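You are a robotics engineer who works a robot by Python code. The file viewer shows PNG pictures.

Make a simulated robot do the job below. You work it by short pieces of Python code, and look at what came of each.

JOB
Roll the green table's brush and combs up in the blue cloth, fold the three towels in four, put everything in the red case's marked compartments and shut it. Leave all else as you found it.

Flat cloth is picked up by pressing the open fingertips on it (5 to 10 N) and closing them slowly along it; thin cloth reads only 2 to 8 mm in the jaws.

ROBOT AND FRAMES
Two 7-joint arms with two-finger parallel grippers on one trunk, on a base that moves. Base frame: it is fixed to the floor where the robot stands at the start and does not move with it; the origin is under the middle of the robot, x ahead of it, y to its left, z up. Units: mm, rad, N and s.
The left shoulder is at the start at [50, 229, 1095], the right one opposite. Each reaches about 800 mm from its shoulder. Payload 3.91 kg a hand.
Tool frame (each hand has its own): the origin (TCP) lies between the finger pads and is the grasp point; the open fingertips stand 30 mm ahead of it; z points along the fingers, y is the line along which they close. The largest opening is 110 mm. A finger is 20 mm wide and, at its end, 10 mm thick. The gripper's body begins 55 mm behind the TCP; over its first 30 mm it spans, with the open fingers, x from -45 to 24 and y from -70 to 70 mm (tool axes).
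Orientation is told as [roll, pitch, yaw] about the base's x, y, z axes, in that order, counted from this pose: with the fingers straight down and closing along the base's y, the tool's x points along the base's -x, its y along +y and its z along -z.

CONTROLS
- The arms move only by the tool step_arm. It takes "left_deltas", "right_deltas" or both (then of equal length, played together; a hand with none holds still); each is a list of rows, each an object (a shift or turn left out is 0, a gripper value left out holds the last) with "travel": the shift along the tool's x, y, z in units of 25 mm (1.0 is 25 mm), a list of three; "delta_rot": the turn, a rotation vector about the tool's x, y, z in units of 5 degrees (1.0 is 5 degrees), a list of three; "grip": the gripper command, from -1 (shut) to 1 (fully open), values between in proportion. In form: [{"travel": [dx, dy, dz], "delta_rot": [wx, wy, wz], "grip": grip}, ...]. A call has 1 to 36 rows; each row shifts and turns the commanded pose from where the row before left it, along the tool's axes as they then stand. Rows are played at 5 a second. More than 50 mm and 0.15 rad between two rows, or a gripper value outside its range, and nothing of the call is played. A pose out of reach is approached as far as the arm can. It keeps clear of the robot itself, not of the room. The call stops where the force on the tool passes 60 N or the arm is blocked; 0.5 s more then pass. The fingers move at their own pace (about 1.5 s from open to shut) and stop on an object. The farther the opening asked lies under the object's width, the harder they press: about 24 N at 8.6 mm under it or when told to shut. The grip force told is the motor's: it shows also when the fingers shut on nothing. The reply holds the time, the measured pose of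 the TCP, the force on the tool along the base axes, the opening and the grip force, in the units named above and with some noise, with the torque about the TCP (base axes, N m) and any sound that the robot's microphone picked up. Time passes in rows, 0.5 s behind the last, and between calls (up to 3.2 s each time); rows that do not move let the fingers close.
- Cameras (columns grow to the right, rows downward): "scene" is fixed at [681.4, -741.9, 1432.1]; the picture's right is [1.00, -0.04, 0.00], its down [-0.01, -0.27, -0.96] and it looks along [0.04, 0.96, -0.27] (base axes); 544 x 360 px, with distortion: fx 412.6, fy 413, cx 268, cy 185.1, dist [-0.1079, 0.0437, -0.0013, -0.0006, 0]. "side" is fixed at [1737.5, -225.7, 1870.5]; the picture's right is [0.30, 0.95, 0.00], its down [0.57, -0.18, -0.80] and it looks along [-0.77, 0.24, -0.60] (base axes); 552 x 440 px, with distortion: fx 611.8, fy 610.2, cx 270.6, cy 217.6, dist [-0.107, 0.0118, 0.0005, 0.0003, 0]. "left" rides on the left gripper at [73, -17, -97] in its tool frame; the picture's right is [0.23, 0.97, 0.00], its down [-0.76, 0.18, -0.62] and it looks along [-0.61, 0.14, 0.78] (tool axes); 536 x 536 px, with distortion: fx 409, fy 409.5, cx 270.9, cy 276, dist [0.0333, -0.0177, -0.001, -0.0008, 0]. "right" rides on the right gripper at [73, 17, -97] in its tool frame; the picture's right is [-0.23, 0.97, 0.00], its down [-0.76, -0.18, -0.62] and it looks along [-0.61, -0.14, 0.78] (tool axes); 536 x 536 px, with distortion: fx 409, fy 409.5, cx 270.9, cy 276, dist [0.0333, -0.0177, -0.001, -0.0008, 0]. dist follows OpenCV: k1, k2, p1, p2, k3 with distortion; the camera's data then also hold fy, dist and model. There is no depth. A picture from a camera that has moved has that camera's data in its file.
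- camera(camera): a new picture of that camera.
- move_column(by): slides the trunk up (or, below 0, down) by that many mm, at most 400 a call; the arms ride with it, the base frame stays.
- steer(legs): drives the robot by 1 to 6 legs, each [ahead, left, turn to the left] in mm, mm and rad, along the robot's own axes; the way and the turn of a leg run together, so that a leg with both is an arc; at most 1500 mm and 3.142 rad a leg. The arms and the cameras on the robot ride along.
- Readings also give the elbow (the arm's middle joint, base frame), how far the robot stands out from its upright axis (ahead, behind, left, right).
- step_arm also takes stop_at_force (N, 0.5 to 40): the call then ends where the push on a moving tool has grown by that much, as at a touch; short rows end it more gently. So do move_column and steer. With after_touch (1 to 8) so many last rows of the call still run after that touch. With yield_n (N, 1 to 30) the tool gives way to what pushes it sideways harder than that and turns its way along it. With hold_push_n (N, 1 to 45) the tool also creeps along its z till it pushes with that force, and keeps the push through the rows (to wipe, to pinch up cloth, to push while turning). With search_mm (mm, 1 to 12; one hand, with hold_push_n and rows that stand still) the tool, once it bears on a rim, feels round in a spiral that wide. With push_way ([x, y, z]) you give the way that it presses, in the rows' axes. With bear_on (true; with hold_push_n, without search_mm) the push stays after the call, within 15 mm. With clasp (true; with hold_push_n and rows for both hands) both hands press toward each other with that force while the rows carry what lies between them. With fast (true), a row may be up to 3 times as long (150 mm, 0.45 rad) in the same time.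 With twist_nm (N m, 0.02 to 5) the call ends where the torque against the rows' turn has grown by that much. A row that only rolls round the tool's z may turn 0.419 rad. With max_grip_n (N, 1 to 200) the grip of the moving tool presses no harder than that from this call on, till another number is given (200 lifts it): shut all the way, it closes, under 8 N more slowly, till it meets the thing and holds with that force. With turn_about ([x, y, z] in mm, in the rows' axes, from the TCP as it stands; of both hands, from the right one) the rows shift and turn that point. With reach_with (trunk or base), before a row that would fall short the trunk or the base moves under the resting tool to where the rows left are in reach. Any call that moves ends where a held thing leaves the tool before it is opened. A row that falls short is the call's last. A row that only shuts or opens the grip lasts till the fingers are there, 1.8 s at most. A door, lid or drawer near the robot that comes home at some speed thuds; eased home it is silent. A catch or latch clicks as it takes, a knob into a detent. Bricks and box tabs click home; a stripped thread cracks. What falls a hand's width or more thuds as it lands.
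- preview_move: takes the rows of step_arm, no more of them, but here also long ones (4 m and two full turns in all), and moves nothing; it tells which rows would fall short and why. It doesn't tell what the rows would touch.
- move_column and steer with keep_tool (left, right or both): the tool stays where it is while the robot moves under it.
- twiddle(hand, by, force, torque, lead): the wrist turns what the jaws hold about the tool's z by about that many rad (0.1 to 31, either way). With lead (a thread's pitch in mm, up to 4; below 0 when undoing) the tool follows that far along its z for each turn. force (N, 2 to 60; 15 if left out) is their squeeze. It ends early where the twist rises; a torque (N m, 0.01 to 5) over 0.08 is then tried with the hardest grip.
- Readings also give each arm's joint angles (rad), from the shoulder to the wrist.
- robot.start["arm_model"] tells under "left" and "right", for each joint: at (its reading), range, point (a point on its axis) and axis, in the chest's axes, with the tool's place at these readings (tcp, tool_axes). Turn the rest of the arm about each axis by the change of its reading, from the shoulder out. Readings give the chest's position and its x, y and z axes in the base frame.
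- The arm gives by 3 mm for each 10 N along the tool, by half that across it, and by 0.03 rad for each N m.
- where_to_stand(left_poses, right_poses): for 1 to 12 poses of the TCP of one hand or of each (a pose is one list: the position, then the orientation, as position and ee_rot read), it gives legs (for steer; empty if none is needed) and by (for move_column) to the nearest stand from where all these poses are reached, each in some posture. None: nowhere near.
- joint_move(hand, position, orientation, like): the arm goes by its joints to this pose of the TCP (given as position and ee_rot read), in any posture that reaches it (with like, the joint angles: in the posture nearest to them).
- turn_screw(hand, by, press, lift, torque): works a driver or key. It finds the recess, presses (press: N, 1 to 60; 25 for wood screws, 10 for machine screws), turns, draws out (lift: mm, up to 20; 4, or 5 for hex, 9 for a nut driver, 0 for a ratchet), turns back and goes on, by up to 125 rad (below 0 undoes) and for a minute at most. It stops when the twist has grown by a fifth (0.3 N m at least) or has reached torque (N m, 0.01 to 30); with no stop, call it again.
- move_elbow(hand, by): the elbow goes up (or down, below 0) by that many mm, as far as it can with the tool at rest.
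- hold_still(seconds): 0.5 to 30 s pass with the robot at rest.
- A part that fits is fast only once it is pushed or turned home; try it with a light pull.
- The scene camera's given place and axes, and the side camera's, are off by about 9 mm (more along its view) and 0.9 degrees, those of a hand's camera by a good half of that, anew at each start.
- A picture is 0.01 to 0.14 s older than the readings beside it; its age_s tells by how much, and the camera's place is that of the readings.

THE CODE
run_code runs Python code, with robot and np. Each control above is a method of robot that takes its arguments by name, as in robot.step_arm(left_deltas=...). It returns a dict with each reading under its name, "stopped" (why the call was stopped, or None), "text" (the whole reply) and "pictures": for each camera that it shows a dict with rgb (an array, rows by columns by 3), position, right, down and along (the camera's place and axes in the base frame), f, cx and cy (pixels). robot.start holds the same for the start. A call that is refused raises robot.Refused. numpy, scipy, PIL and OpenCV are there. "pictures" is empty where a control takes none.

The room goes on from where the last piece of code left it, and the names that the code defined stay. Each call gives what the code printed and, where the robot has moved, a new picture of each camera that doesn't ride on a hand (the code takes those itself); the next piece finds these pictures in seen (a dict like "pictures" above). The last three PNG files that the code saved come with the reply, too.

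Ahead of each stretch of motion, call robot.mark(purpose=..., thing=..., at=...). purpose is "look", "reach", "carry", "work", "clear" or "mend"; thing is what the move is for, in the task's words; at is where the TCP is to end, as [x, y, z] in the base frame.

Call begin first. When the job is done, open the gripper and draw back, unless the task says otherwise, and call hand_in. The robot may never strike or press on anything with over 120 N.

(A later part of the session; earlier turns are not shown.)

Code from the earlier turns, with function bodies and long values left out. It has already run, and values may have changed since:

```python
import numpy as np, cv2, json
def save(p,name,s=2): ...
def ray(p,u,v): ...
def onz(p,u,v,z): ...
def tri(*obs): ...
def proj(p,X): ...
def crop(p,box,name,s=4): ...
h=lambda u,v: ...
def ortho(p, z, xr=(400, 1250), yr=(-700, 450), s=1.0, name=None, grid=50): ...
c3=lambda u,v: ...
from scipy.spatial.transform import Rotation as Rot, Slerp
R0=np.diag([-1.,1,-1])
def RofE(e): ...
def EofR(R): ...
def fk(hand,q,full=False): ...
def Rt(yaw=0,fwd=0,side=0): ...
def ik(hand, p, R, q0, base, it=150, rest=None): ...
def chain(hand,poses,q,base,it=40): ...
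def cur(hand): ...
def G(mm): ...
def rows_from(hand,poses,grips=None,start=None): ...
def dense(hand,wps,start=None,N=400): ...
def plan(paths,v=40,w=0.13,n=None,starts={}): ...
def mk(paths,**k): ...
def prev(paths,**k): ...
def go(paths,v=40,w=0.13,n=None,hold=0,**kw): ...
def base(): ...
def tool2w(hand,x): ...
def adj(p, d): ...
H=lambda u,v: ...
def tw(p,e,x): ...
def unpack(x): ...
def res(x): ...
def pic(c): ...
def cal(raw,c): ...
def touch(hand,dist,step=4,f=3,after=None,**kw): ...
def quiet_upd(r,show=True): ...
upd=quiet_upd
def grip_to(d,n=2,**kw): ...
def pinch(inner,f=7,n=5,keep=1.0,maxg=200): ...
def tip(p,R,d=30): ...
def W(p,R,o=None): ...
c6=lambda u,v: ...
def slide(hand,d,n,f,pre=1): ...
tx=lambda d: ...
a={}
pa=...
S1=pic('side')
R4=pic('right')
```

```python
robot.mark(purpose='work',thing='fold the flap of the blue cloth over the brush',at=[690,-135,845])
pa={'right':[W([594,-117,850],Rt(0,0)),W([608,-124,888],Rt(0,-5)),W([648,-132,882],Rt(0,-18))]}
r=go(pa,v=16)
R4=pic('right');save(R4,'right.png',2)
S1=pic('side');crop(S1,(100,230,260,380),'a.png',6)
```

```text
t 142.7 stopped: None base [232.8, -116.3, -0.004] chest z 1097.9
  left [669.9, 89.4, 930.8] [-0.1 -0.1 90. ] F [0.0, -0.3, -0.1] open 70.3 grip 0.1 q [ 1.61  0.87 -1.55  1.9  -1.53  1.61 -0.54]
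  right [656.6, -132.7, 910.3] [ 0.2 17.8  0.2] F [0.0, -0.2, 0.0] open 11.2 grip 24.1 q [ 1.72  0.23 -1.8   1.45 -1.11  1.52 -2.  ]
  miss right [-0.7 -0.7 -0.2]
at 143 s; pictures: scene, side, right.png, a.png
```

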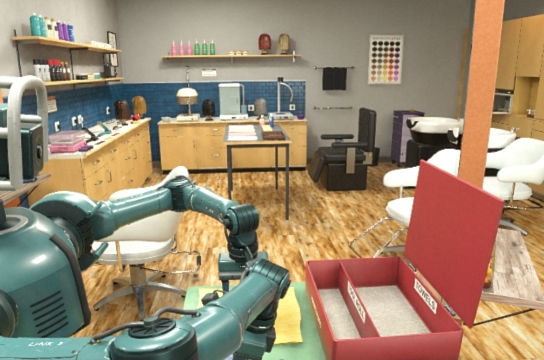

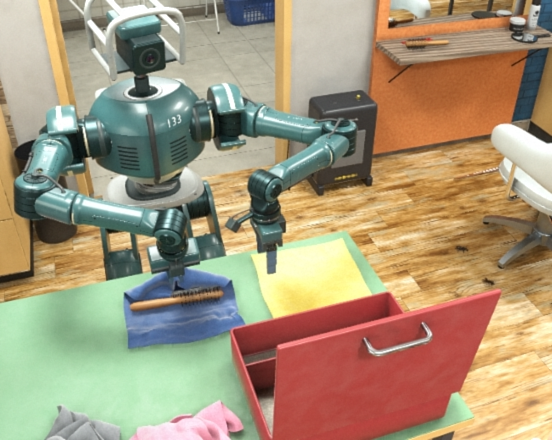

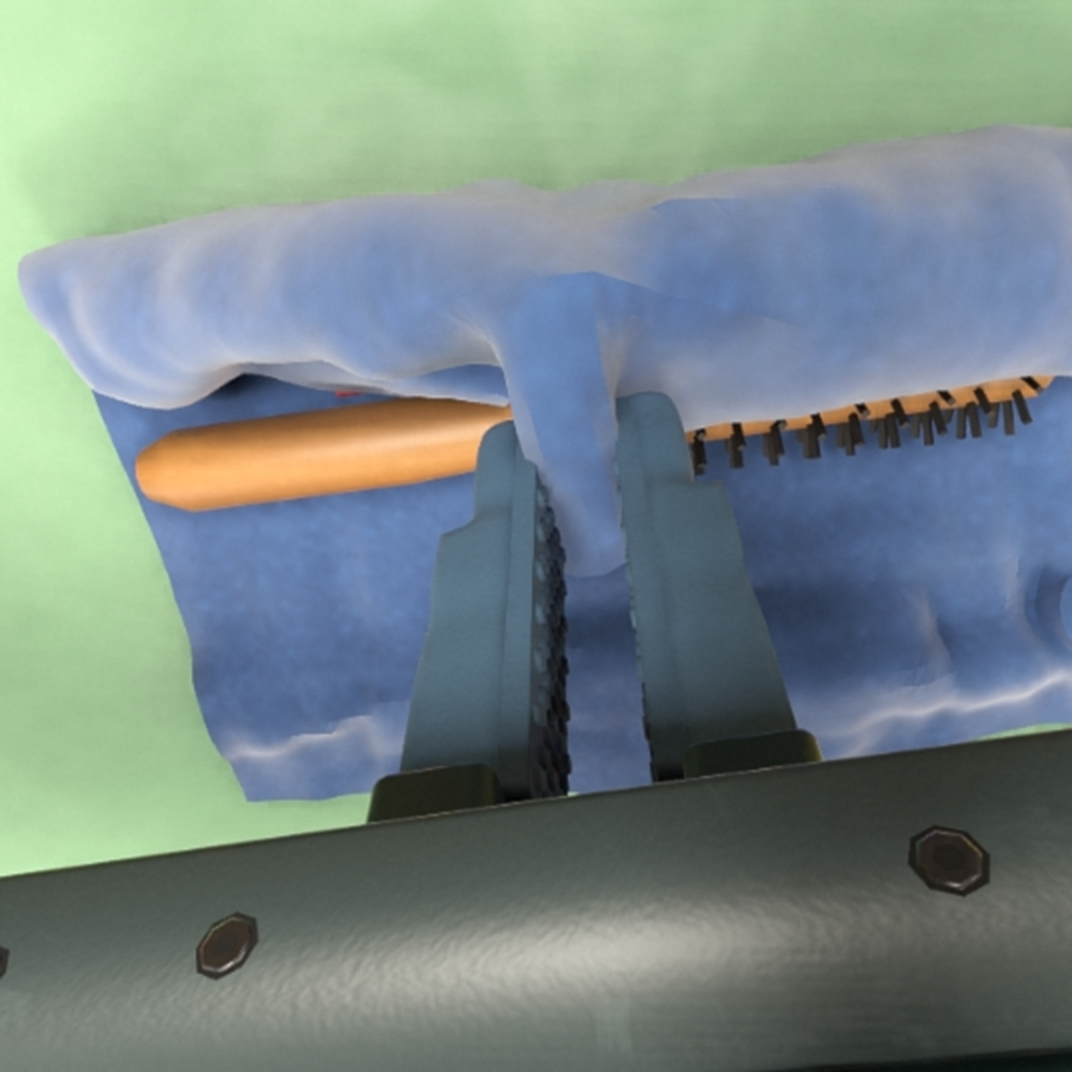

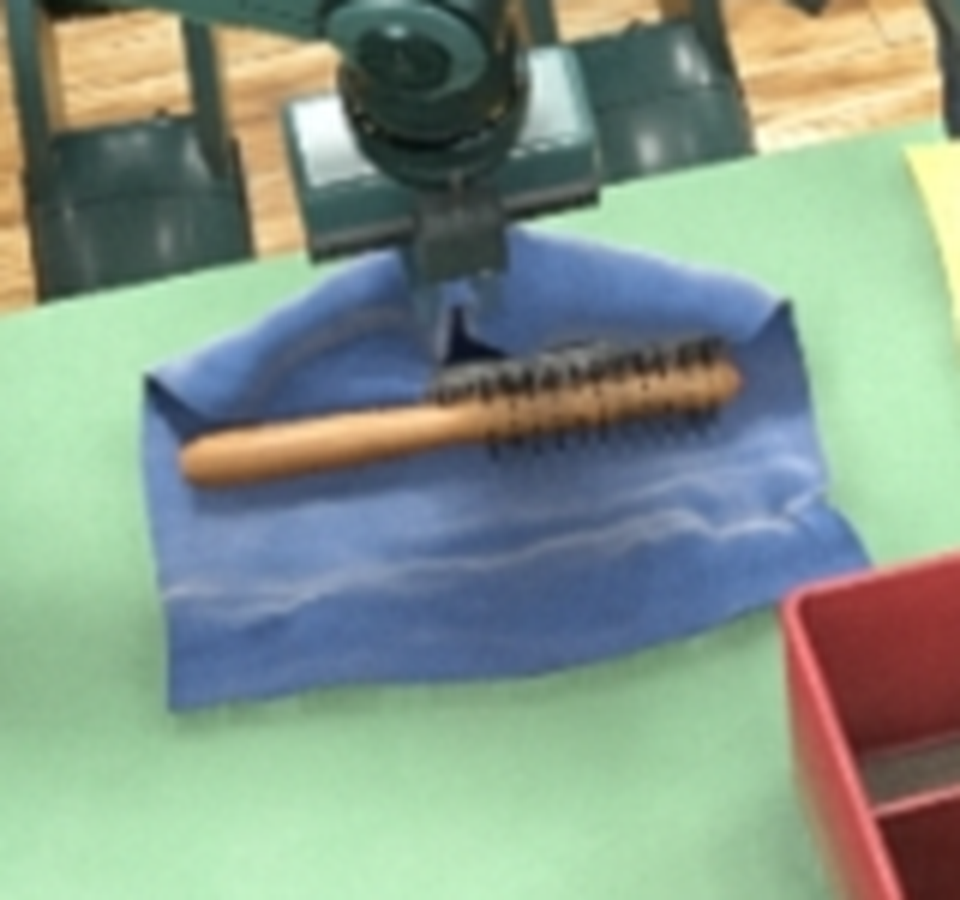

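```python
print('brush',onz(R4,*h(140,465),821).round(),onz(R4,*h(450,445),821).round(),onz(R4,*h(1045,380),821).round())
pa={'right':[W([672,-135,862],Rt(0,-26)),W([682,-136,828],Rt(0,-32))]}
r=prev(pa,v=12)
r=go(pa,v=12)
R4=pic('right');save(R4,'right.png',2)
S1=pic('side');crop(S1,(100,230,260,380),'a.png',6)
```

```text
brush [ 642. -249.  821.] [ 653. -169.  821.] [666. -29. 821.]
8 rows: every row is in reach
t 144.7 stopped: None base [232.8, -116.3, -0.004] chest z 1098.0
  left [669.9, 89.6, 930.7] [-0.1 -0.1 90. ] F [0.0, -0.4, -0.2] open 70.3 grip 0.0 q [ 1.61  0.87 -1.55  1.9  -1.53  1.61 -0.54]
  right [698.4, -135.4, 853.8] [ 0.  32.1 -0.3] F [0.0, -0.2, 0.4] open 11.2 grip 24.9 q [ 1.52  0.04 -1.82  0.9  -1.03  1.72 -2.31]
  miss right [0.5 0.6 0.4]
at 145 s; pictures: scene, side, right.png, a.png
```

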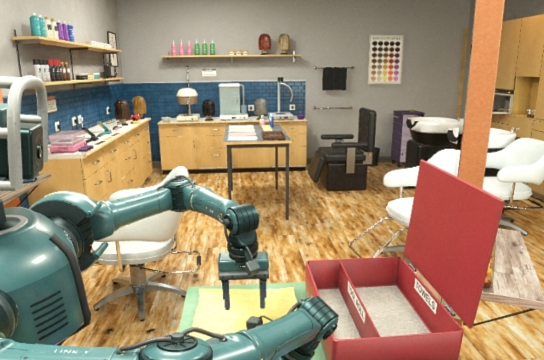

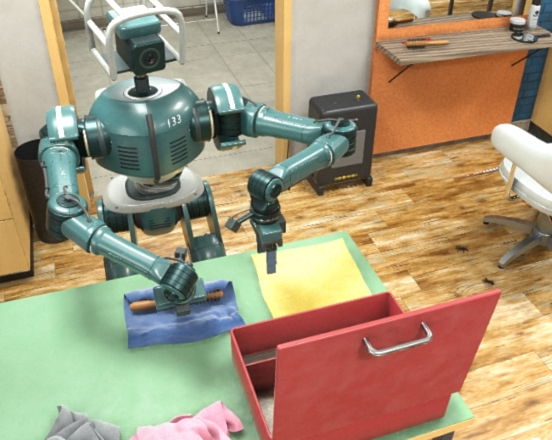

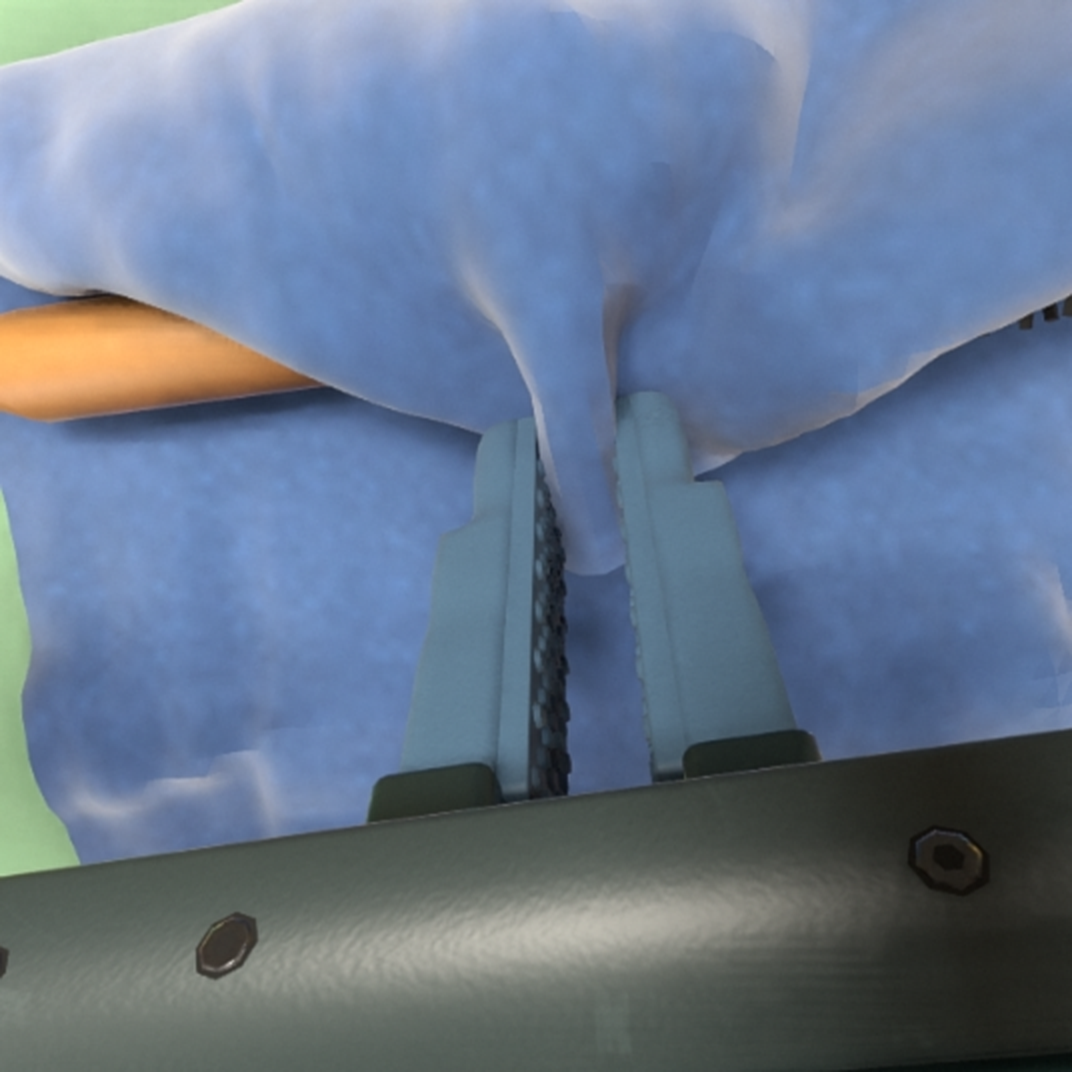

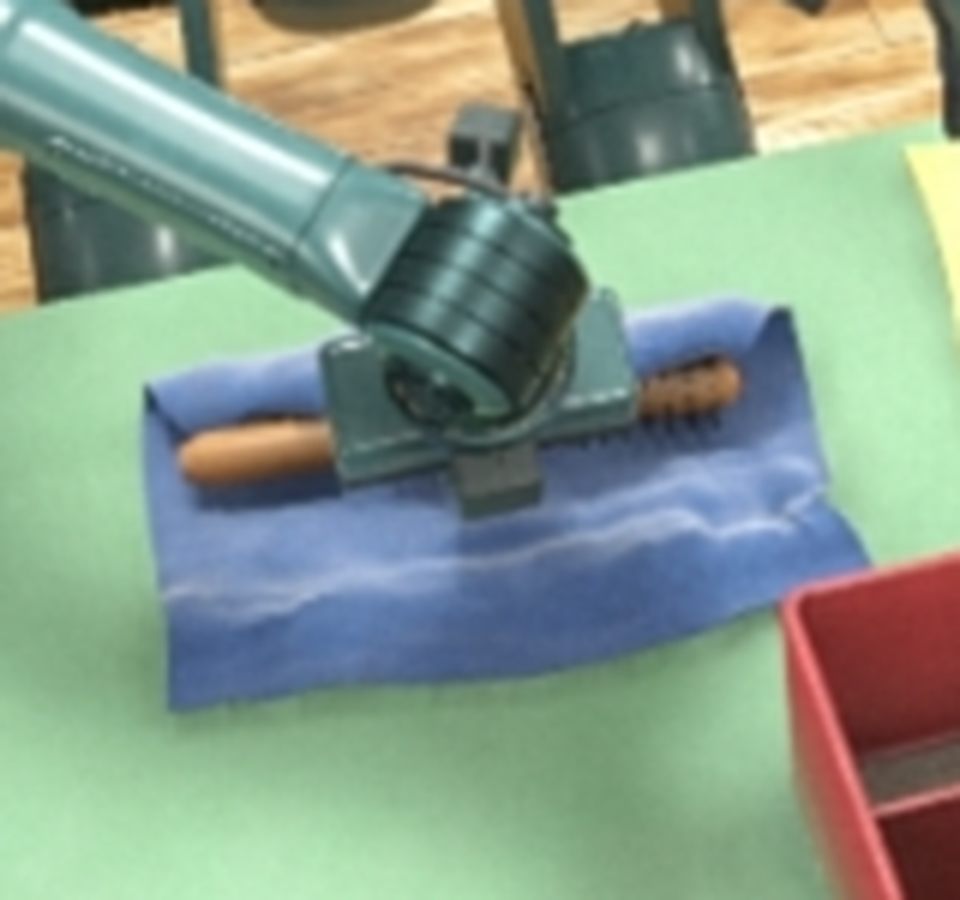

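```python
r=go({'right':[W([683,-136,815],Rt(0,-32))]},n=2)
robot.mark(purpose='clear',thing='flap of the blue cloth',at=[715,-136,880])
r=grip_to({'right':50},n=1)
robot.mark(purpose='reach',thing='bundle in the blue cloth',at=[630,-225,905])
pa={'right':[W([705,-138,855],Rt(0,-25),60),W([665,-200,885],Rt(-50,-5),80),W([628,-232,872],Rt(-90,5,8),85)],
    'left':[([668,88,930],Rt(90),80),([655,30,920],Rt(90),85),W([640,-38,872],Rt(90,5,-8),85)]}
r=prev(pa,v=30)
r=go(pa,v=30)
L4=pic('left');save(L4,'left.png',2);R4=pic('right');save(R4,'right.png',2)
S1=pic('side');crop(S1,(100,230,260,380),'a.png',6)
```

```text
t 145.5 stopped: None base [232.8, -116.3, -0.004] chest z 1098.0
  left [669.6, 89.4, 930.2] [-0.1 -0.1 90. ] F [-0.3, -0.1, -0.3] open 70.3 grip 0.0 q [ 1.61  0.87 -1.55  1.9  -1.53  1.61 -0.54]
  right [698.8, -135.5, 840.2] [ 0.  32.   0.2] F [0.4, -0.5, 0.5] open 11.2 grip 23.7 q [ 1.52  0.03 -1.86  0.88 -1.02  1.7  -2.34]
  miss right [-0.1  0.5 -0.2]
t 146.6 stopped: None base [232.8, -116.3, -0.004] chest z 1098.0
  left [669.8, 89.3, 930.6] [-0.1 -0.1 90. ] F [-0.1, -0.3, -0.2] open 70.3 grip 0.2 q [ 1.61  0.87 -1.55  1.9  -1.53  1.61 -0.54]
  right [698.9, -135.8, 840.2] [ 0.  32.   0.2] F [0.2, -0.6, 0.3] open 50.1 grip 0.0 q [ 1.52  0.03 -1.86  0.88 -1.02  1.7  -2.34]
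  extra {'left_mean force': [-0.16, -0.33, -0.24], 'right_mean force': [0.24, -0.49, 0.35]}
16 rows: every row is in reach
t 150.4 stopped: None base [232.8, -116.3, -0.004] chest z 1098.0
  left [636.9, -34.1, 901.3] [-4.9  8.1 89.8] F [0.2, -0.2, -0.3] open 85.4 grip 0.0 q [ 1.52  0.65 -1.54  2.02 -1.67  1.44 -0.19]
  right [625.2, -236.6, 901.6] [  5.4   8.2 -90.1] F [0.1, -0.1, -0.1] open 85.1 grip 0.1 q [ 2.03  0.67 -2.13  2.1  -1.44  1.01 -0.24]
  miss right [-0.2 -0.4  0. ]
  miss left [-0.5 -0.3 -0.3]
at 150 s; pictures: scene, side, left.png, right.png, a.png
```

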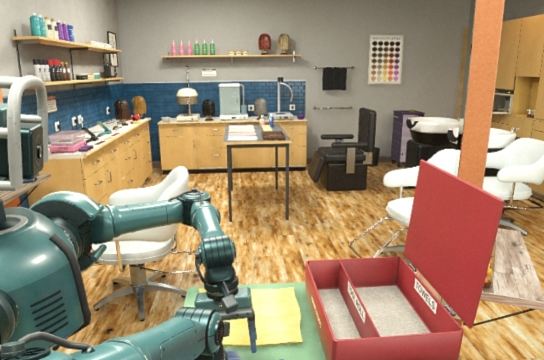

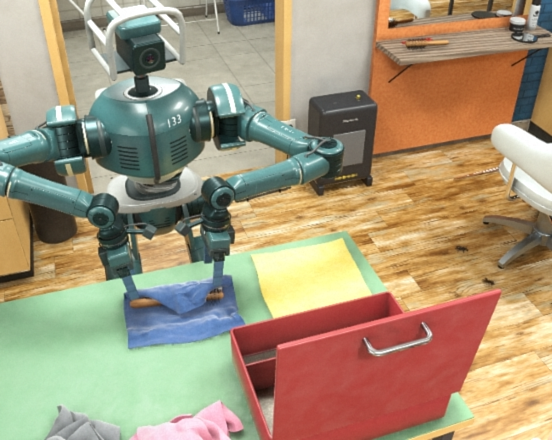

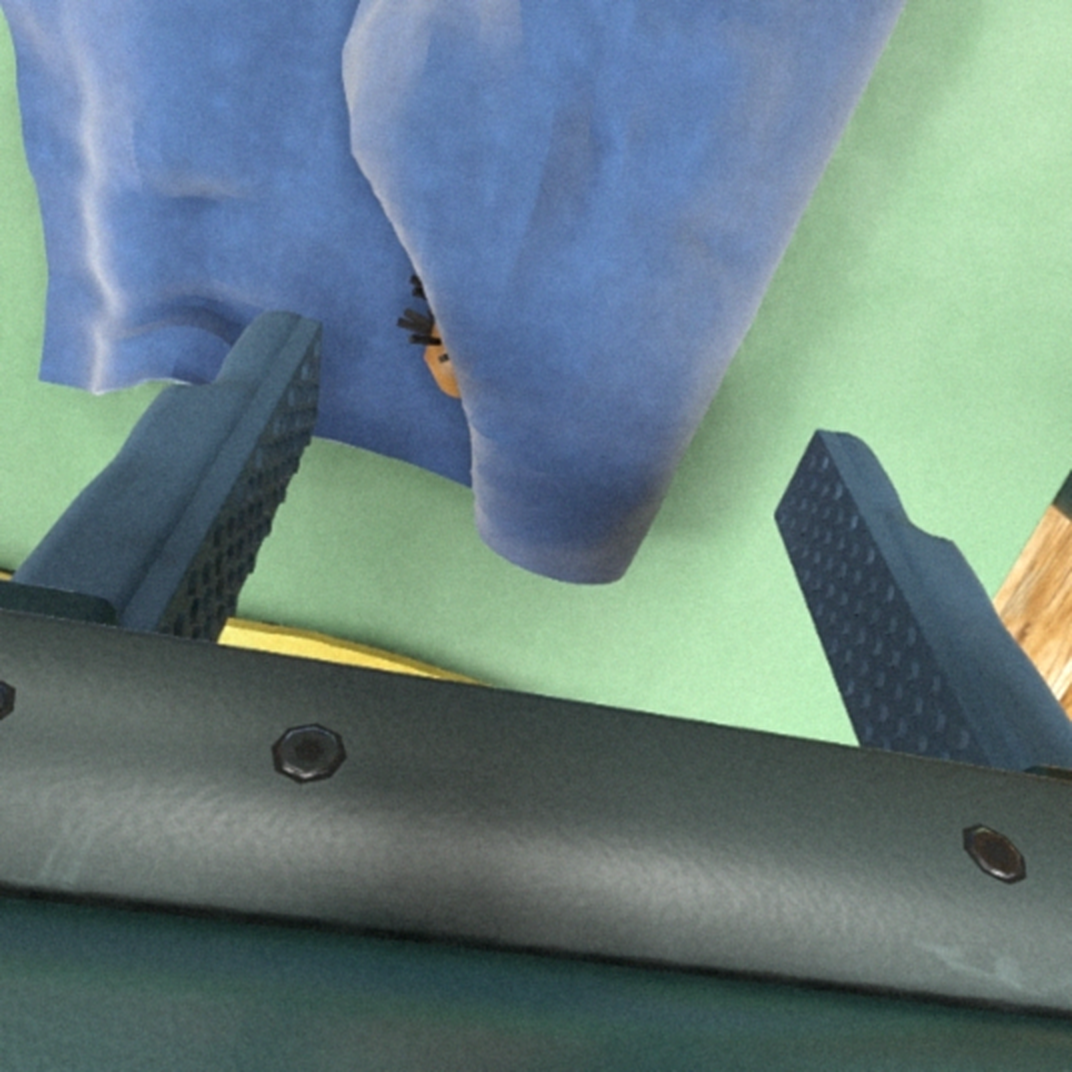

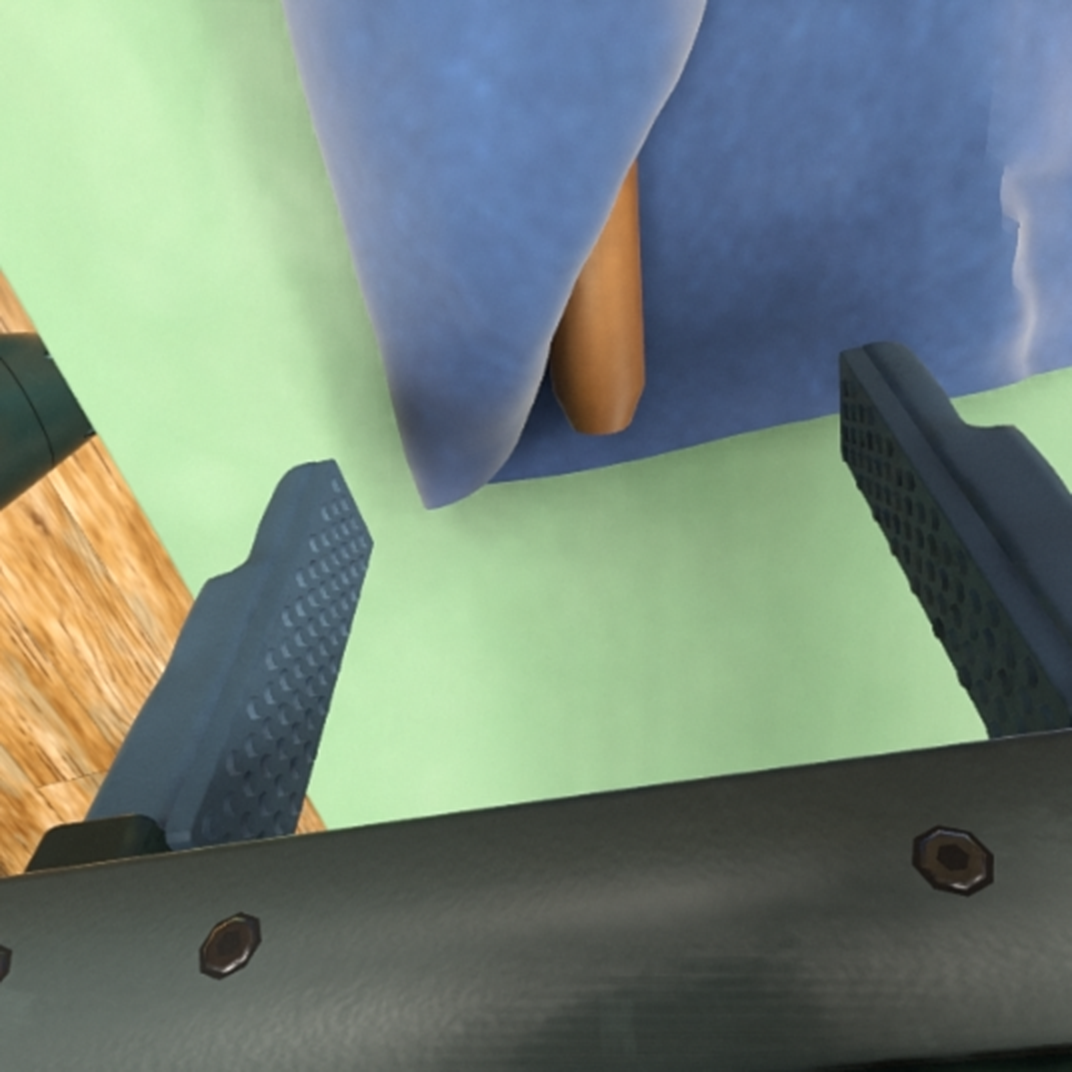

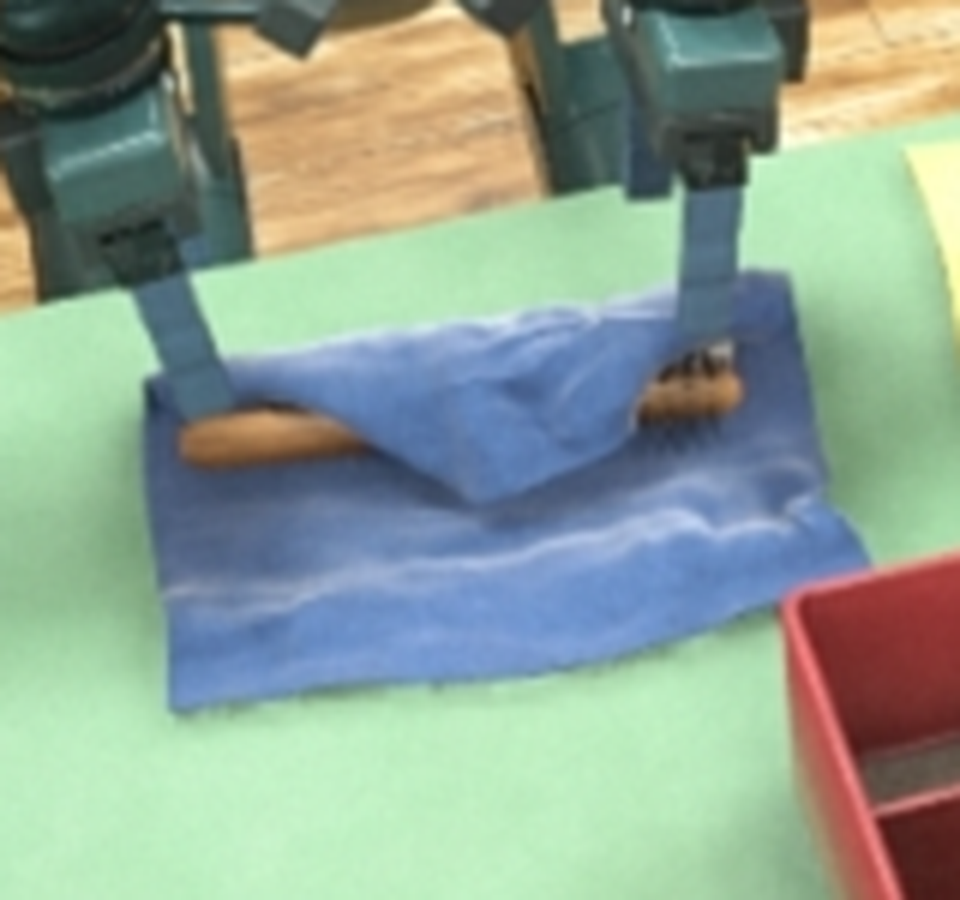

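```python
for z in (805,820,835):
    print(z,'L rear',[onz(L4,*h(*uv),z).round() for uv in [(905,5),(760,305),(625,575)]],'L flap edge',[onz(L4,*h(*uv),z).round() for uv in [(345,60),(415,270),(475,520)]])
    print(z,'R rear',[onz(R4,*h(*uv),z).round() for uv in [(285,0),(360,280),(428,508)]],'R flap edge',[onz(R4,*h(*uv),z).round() for uv in [(705,5),(636,160),(552,340)]])
print('brush',onz(L4,*h(462,385),821).round(),'front bristle',onz(L4,*h(400,322),821).round(),onz(R4,*h(600,425),821).round(),onz(R4,*h(597,300),821).round())
print('tail',onz(L4,*h(40,380),801).round(),onz(L4,*h(10,20),801).round())
print('tip from side',onz(S1,*c6(738,392),821).round(),onz(S1,*c6(183,442),821).round(), tri((L4,*h(458,392)),(S1,*c6(740,392))),tri((R4,*h(600,430)),(S1,*c6(180,442))))
ortho(S1,803,xr=(480,830),yr=(-330,70),s=2.5,name='o2.png')
```

```text
805 L rear [array([ 591., -116.,  805.]), array([598., -54., 805.]), array([607.,  26., 805.])] L flap edge [array([701., -80., 805.]), array([679., -42., 805.]), array([652.,  20., 805.])]
805 R rear [array([ 592., -151.,  805.]), array([ 587., -205.,  805.]), array([ 584., -264.,  805.])] R flap edge [array([ 673., -172.,  805.]), array([ 654., -196.,  805.]), array([ 627., -229.,  805.])]
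820 L rear [array([ 595., -114.,  820.]), array([601., -57., 820.]), array([610.,  18., 820.])] L flap edge [array([697., -81., 820.]), array([677., -45., 820.]), array([652.,  12., 820.])]
820 R rear [array([ 594., -153.,  820.]), array([ 590., -203.,  820.]), array([ 587., -258.,  820.])] R flap edge [array([ 669., -172.,  820.]), array([ 652., -195.,  820.]), array([ 627., -225.,  820.])]
835 L rear [array([ 599., -112.,  835.]), array([605., -59., 835.]), array([613.,   9., 835.])] L flap edge [array([693., -81., 835.]), array([675., -49., 835.]), array([652.,   4., 835.])]
835 R rear [array([ 597., -155.,  835.]), array([ 593., -200.,  835.]), array([ 590., -251.,  835.])] R flap edge [array([ 666., -173.,  835.]), array([ 650., -193.,  835.]), array([ 627., -221.,  835.])]
brush [662. -23. 821.] front bristle [678. -33. 821.] [ 633. -247.  821.] [ 638. -219.  821.]
tail [773.  12. 801.] [774. -70. 801.]
tip from side [672. -27. 821.] [ 634. -248.  821.] (array([663.4, -21.4, 813.8]), [3.2, 3.2]) (array([ 632.6, -249.1,  819.9]), [0.0, 0.0])
at 150 s; pictures: o2.png
```

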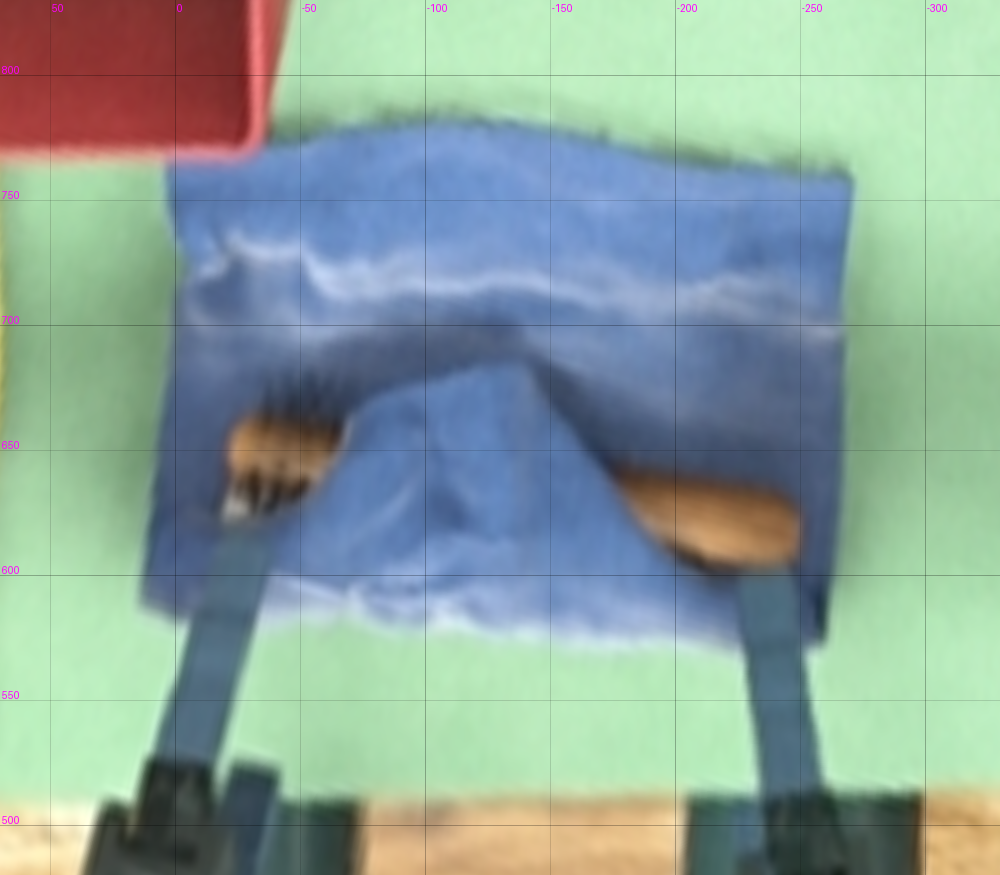

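```python
PSI=-6
def Ru(hand,fwd,s=16,psi=None):
    psi=PSI if psi is None else psi
    yaw,side=(90,-s) if hand=='left' else (-90,s)
    E=lambda a,d:Rot.from_euler(a,d,degrees=True).as_matrix()
    return E('z',psi)@E('y',-fwd)@E('x',side)@E('z',yaw)@R0
pa={'left':[W([641,-50,850],Ru('left',8),94),W([641,-52,818],Ru('left',8),94)],
    'right':[W([623,-200,850],Ru('right',8),82),W([621,-195,818],Ru('right',8),82)]}
r=prev(pa,v=16)
robot.mark(purpose='reach',thing='bundle in the blue cloth',at=[617,-203,839])
r=go(pa,v=16)
L4=pic('left');save(L4,'left.png',2);R4=pic('right');save(R4,'right.png',2)
```

```text
6 rows: every row is in reach
t 152.0 stopped: None base [232.8, -116.3, -0.004] chest z 1097.2
  left [638.4, -42.9, 846.9] [-8.4 15.8 81.8] F [0.1, -0.3, -0.6] open 94.4 grip 0.0 q [ 1.38  0.71 -1.59  2.03 -1.8   1.2  -0.36]
  right [616.1, -202.8, 845.9] [  8.1  15.6 -94. ] F [0.0, -0.4, -0.3] open 82.0 grip 0.1 q [ 1.89  0.61 -2.18  2.14 -1.74  0.8   0.07]
  miss left [0.5 0.5 0.3]
  miss right [-0.   0.  -0.7]
at 152 s; pictures: scene, side, left.png, right.png
```

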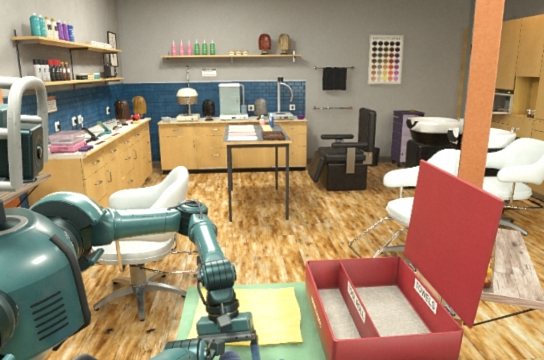

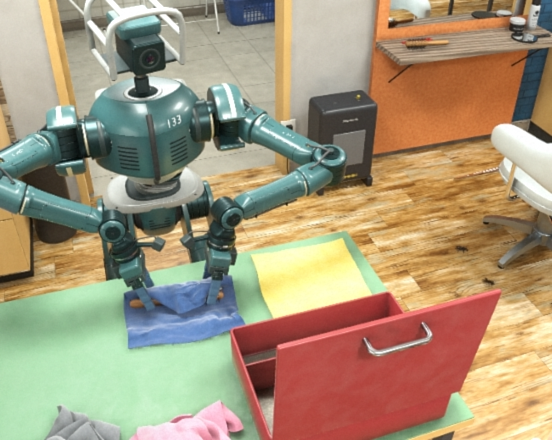

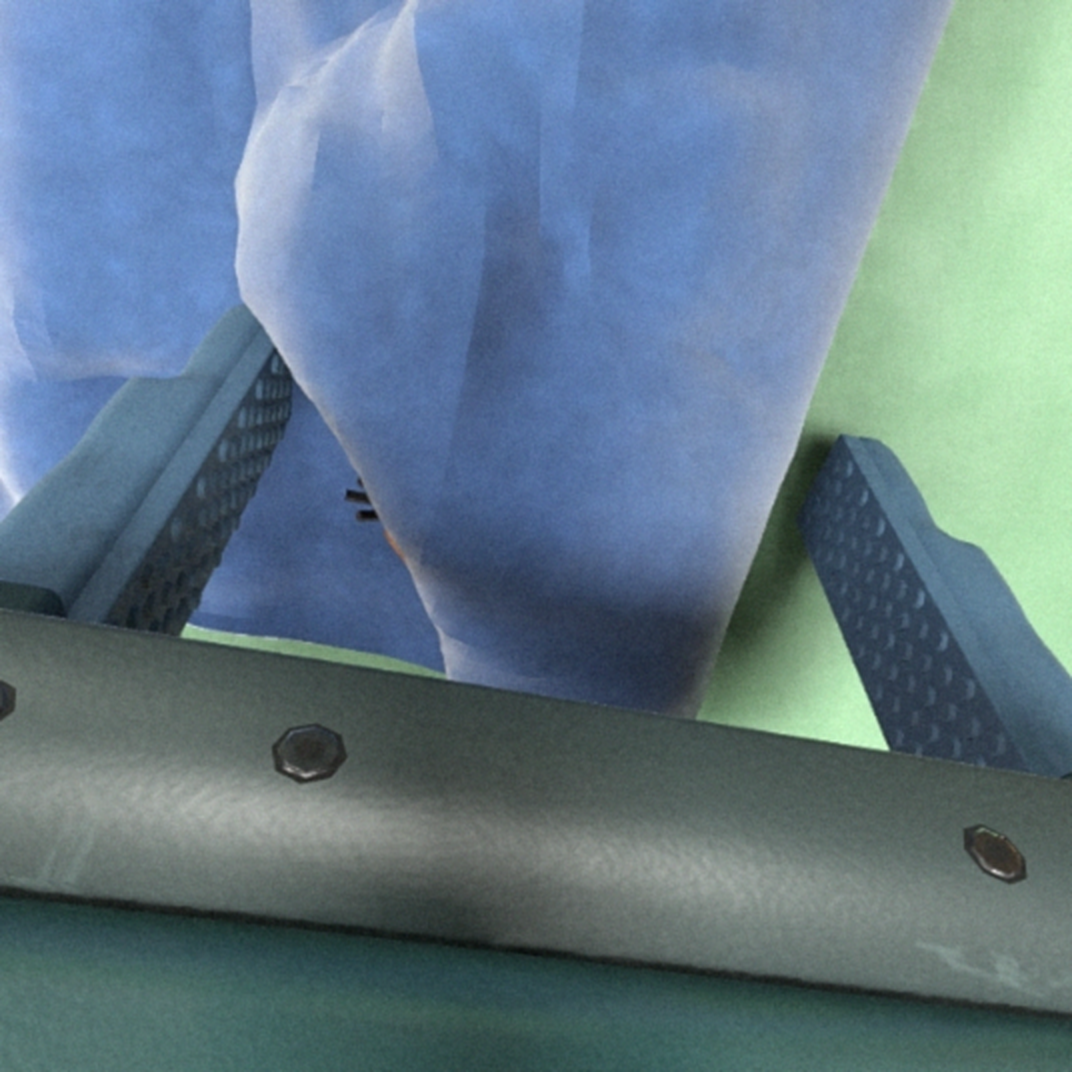

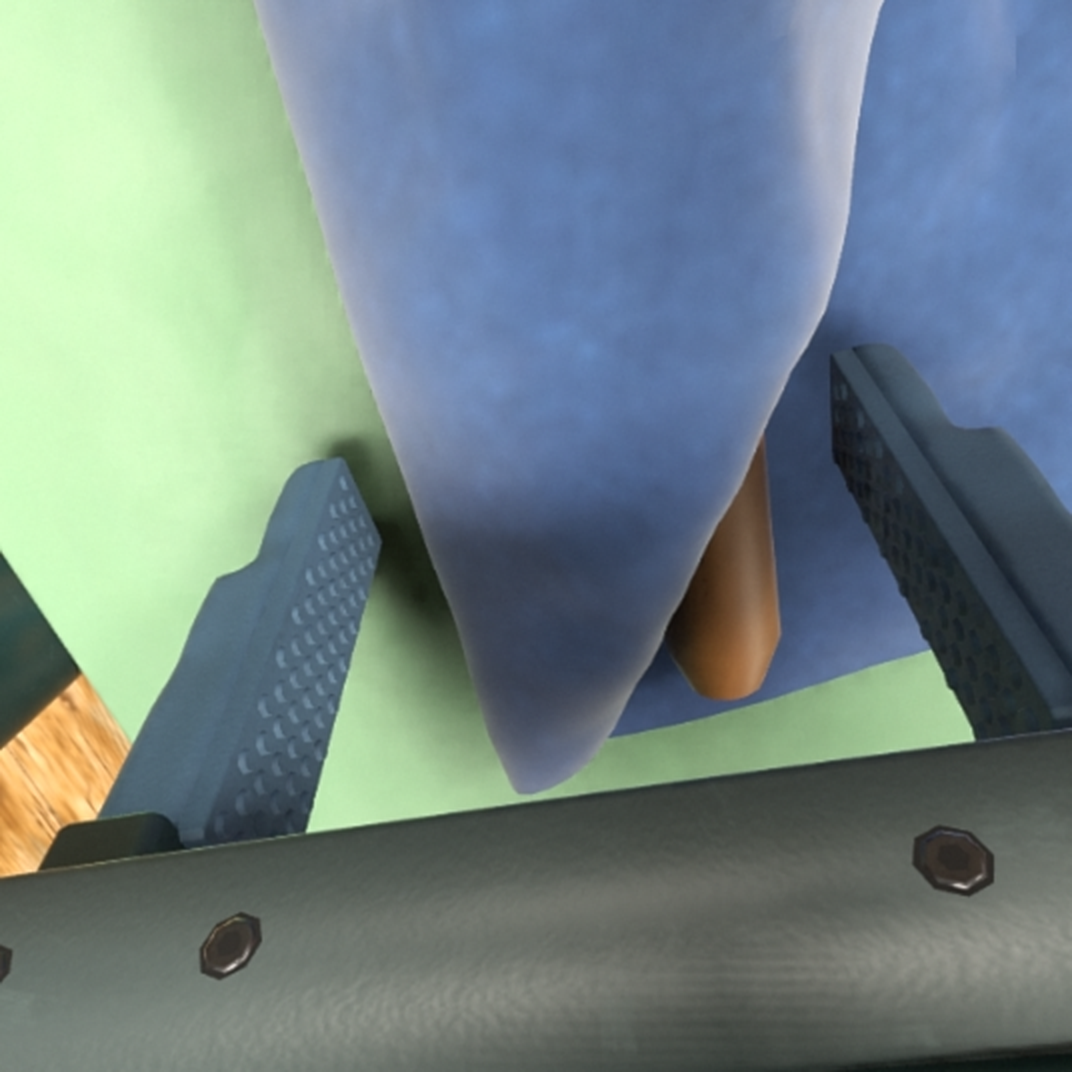

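```python
pa={'left':[W([642,-53,811.5],Ru('left',8),90)],'right':[W([621,-194,811.5],Ru('right',8),78)]}
r=go(pa,n=2)
robot.mark(purpose='work',thing='roll the tools up in the blue cloth',at=[610,-203,850])
rows=lambda ws:[{'grip':G(w)} for w in ws]
r=upd(robot.step_arm(left_deltas=rows([80,70,60,50,0]),right_deltas=rows([68,58,48,38,0]),max_grip_n=10))
L4=pic('left');save(L4,'left.png',2);R4=pic('right');save(R4,'right.png',2)
S1=pic('side');crop(S1,(100,230,260,380),'a.png',6)
```

```text
t 152.7 stopped: None base [232.8, -116.3, -0.004] chest z 1097.2
  left [637.9, -44.0, 839.8] [-8.4 15.8 81.8] F [0.5, -0.1, -0.6] open 90.2 grip 0.1 q [ 1.37  0.7  -1.6   2.02 -1.82  1.19 -0.35]
  right [616.0, -201.3, 840.7] [  8.1  15.6 -93.4] F [0.1, -0.3, -0.2] open 78.1 grip 0.0 q [ 1.88  0.6  -2.19  2.13 -1.76  0.8   0.07]
  miss left [-1.   0.4 -0.3]
  miss right [-0.1  0.5  0.6]
t 156.6 stopped: None base [232.8, -116.3, -0.004] chest z 1097.2
  left [637.8, -44.1, 839.7] [-8.2 15.8 81.4] F [-0.1, 0.1, -0.2] open 44.2 grip 7.6 q [ 1.37  0.7  -1.6   2.02 -1.81  1.19 -0.37]
  right [616.6, -202.0, 840.9] [  8.4  15.6 -93.6] F [0.4, -0.9, -0.1] open 34.4 grip 9.4 q [ 1.88  0.6  -2.19  2.14 -1.77  0.8   0.08]
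  extra {'left_mean force': [0.15, -0.12, -0.25], 'right_mean force': [0.19, -0.48, 0.13]}
at 157 s; pictures: scene, side, left.png, right.png, a.png
```

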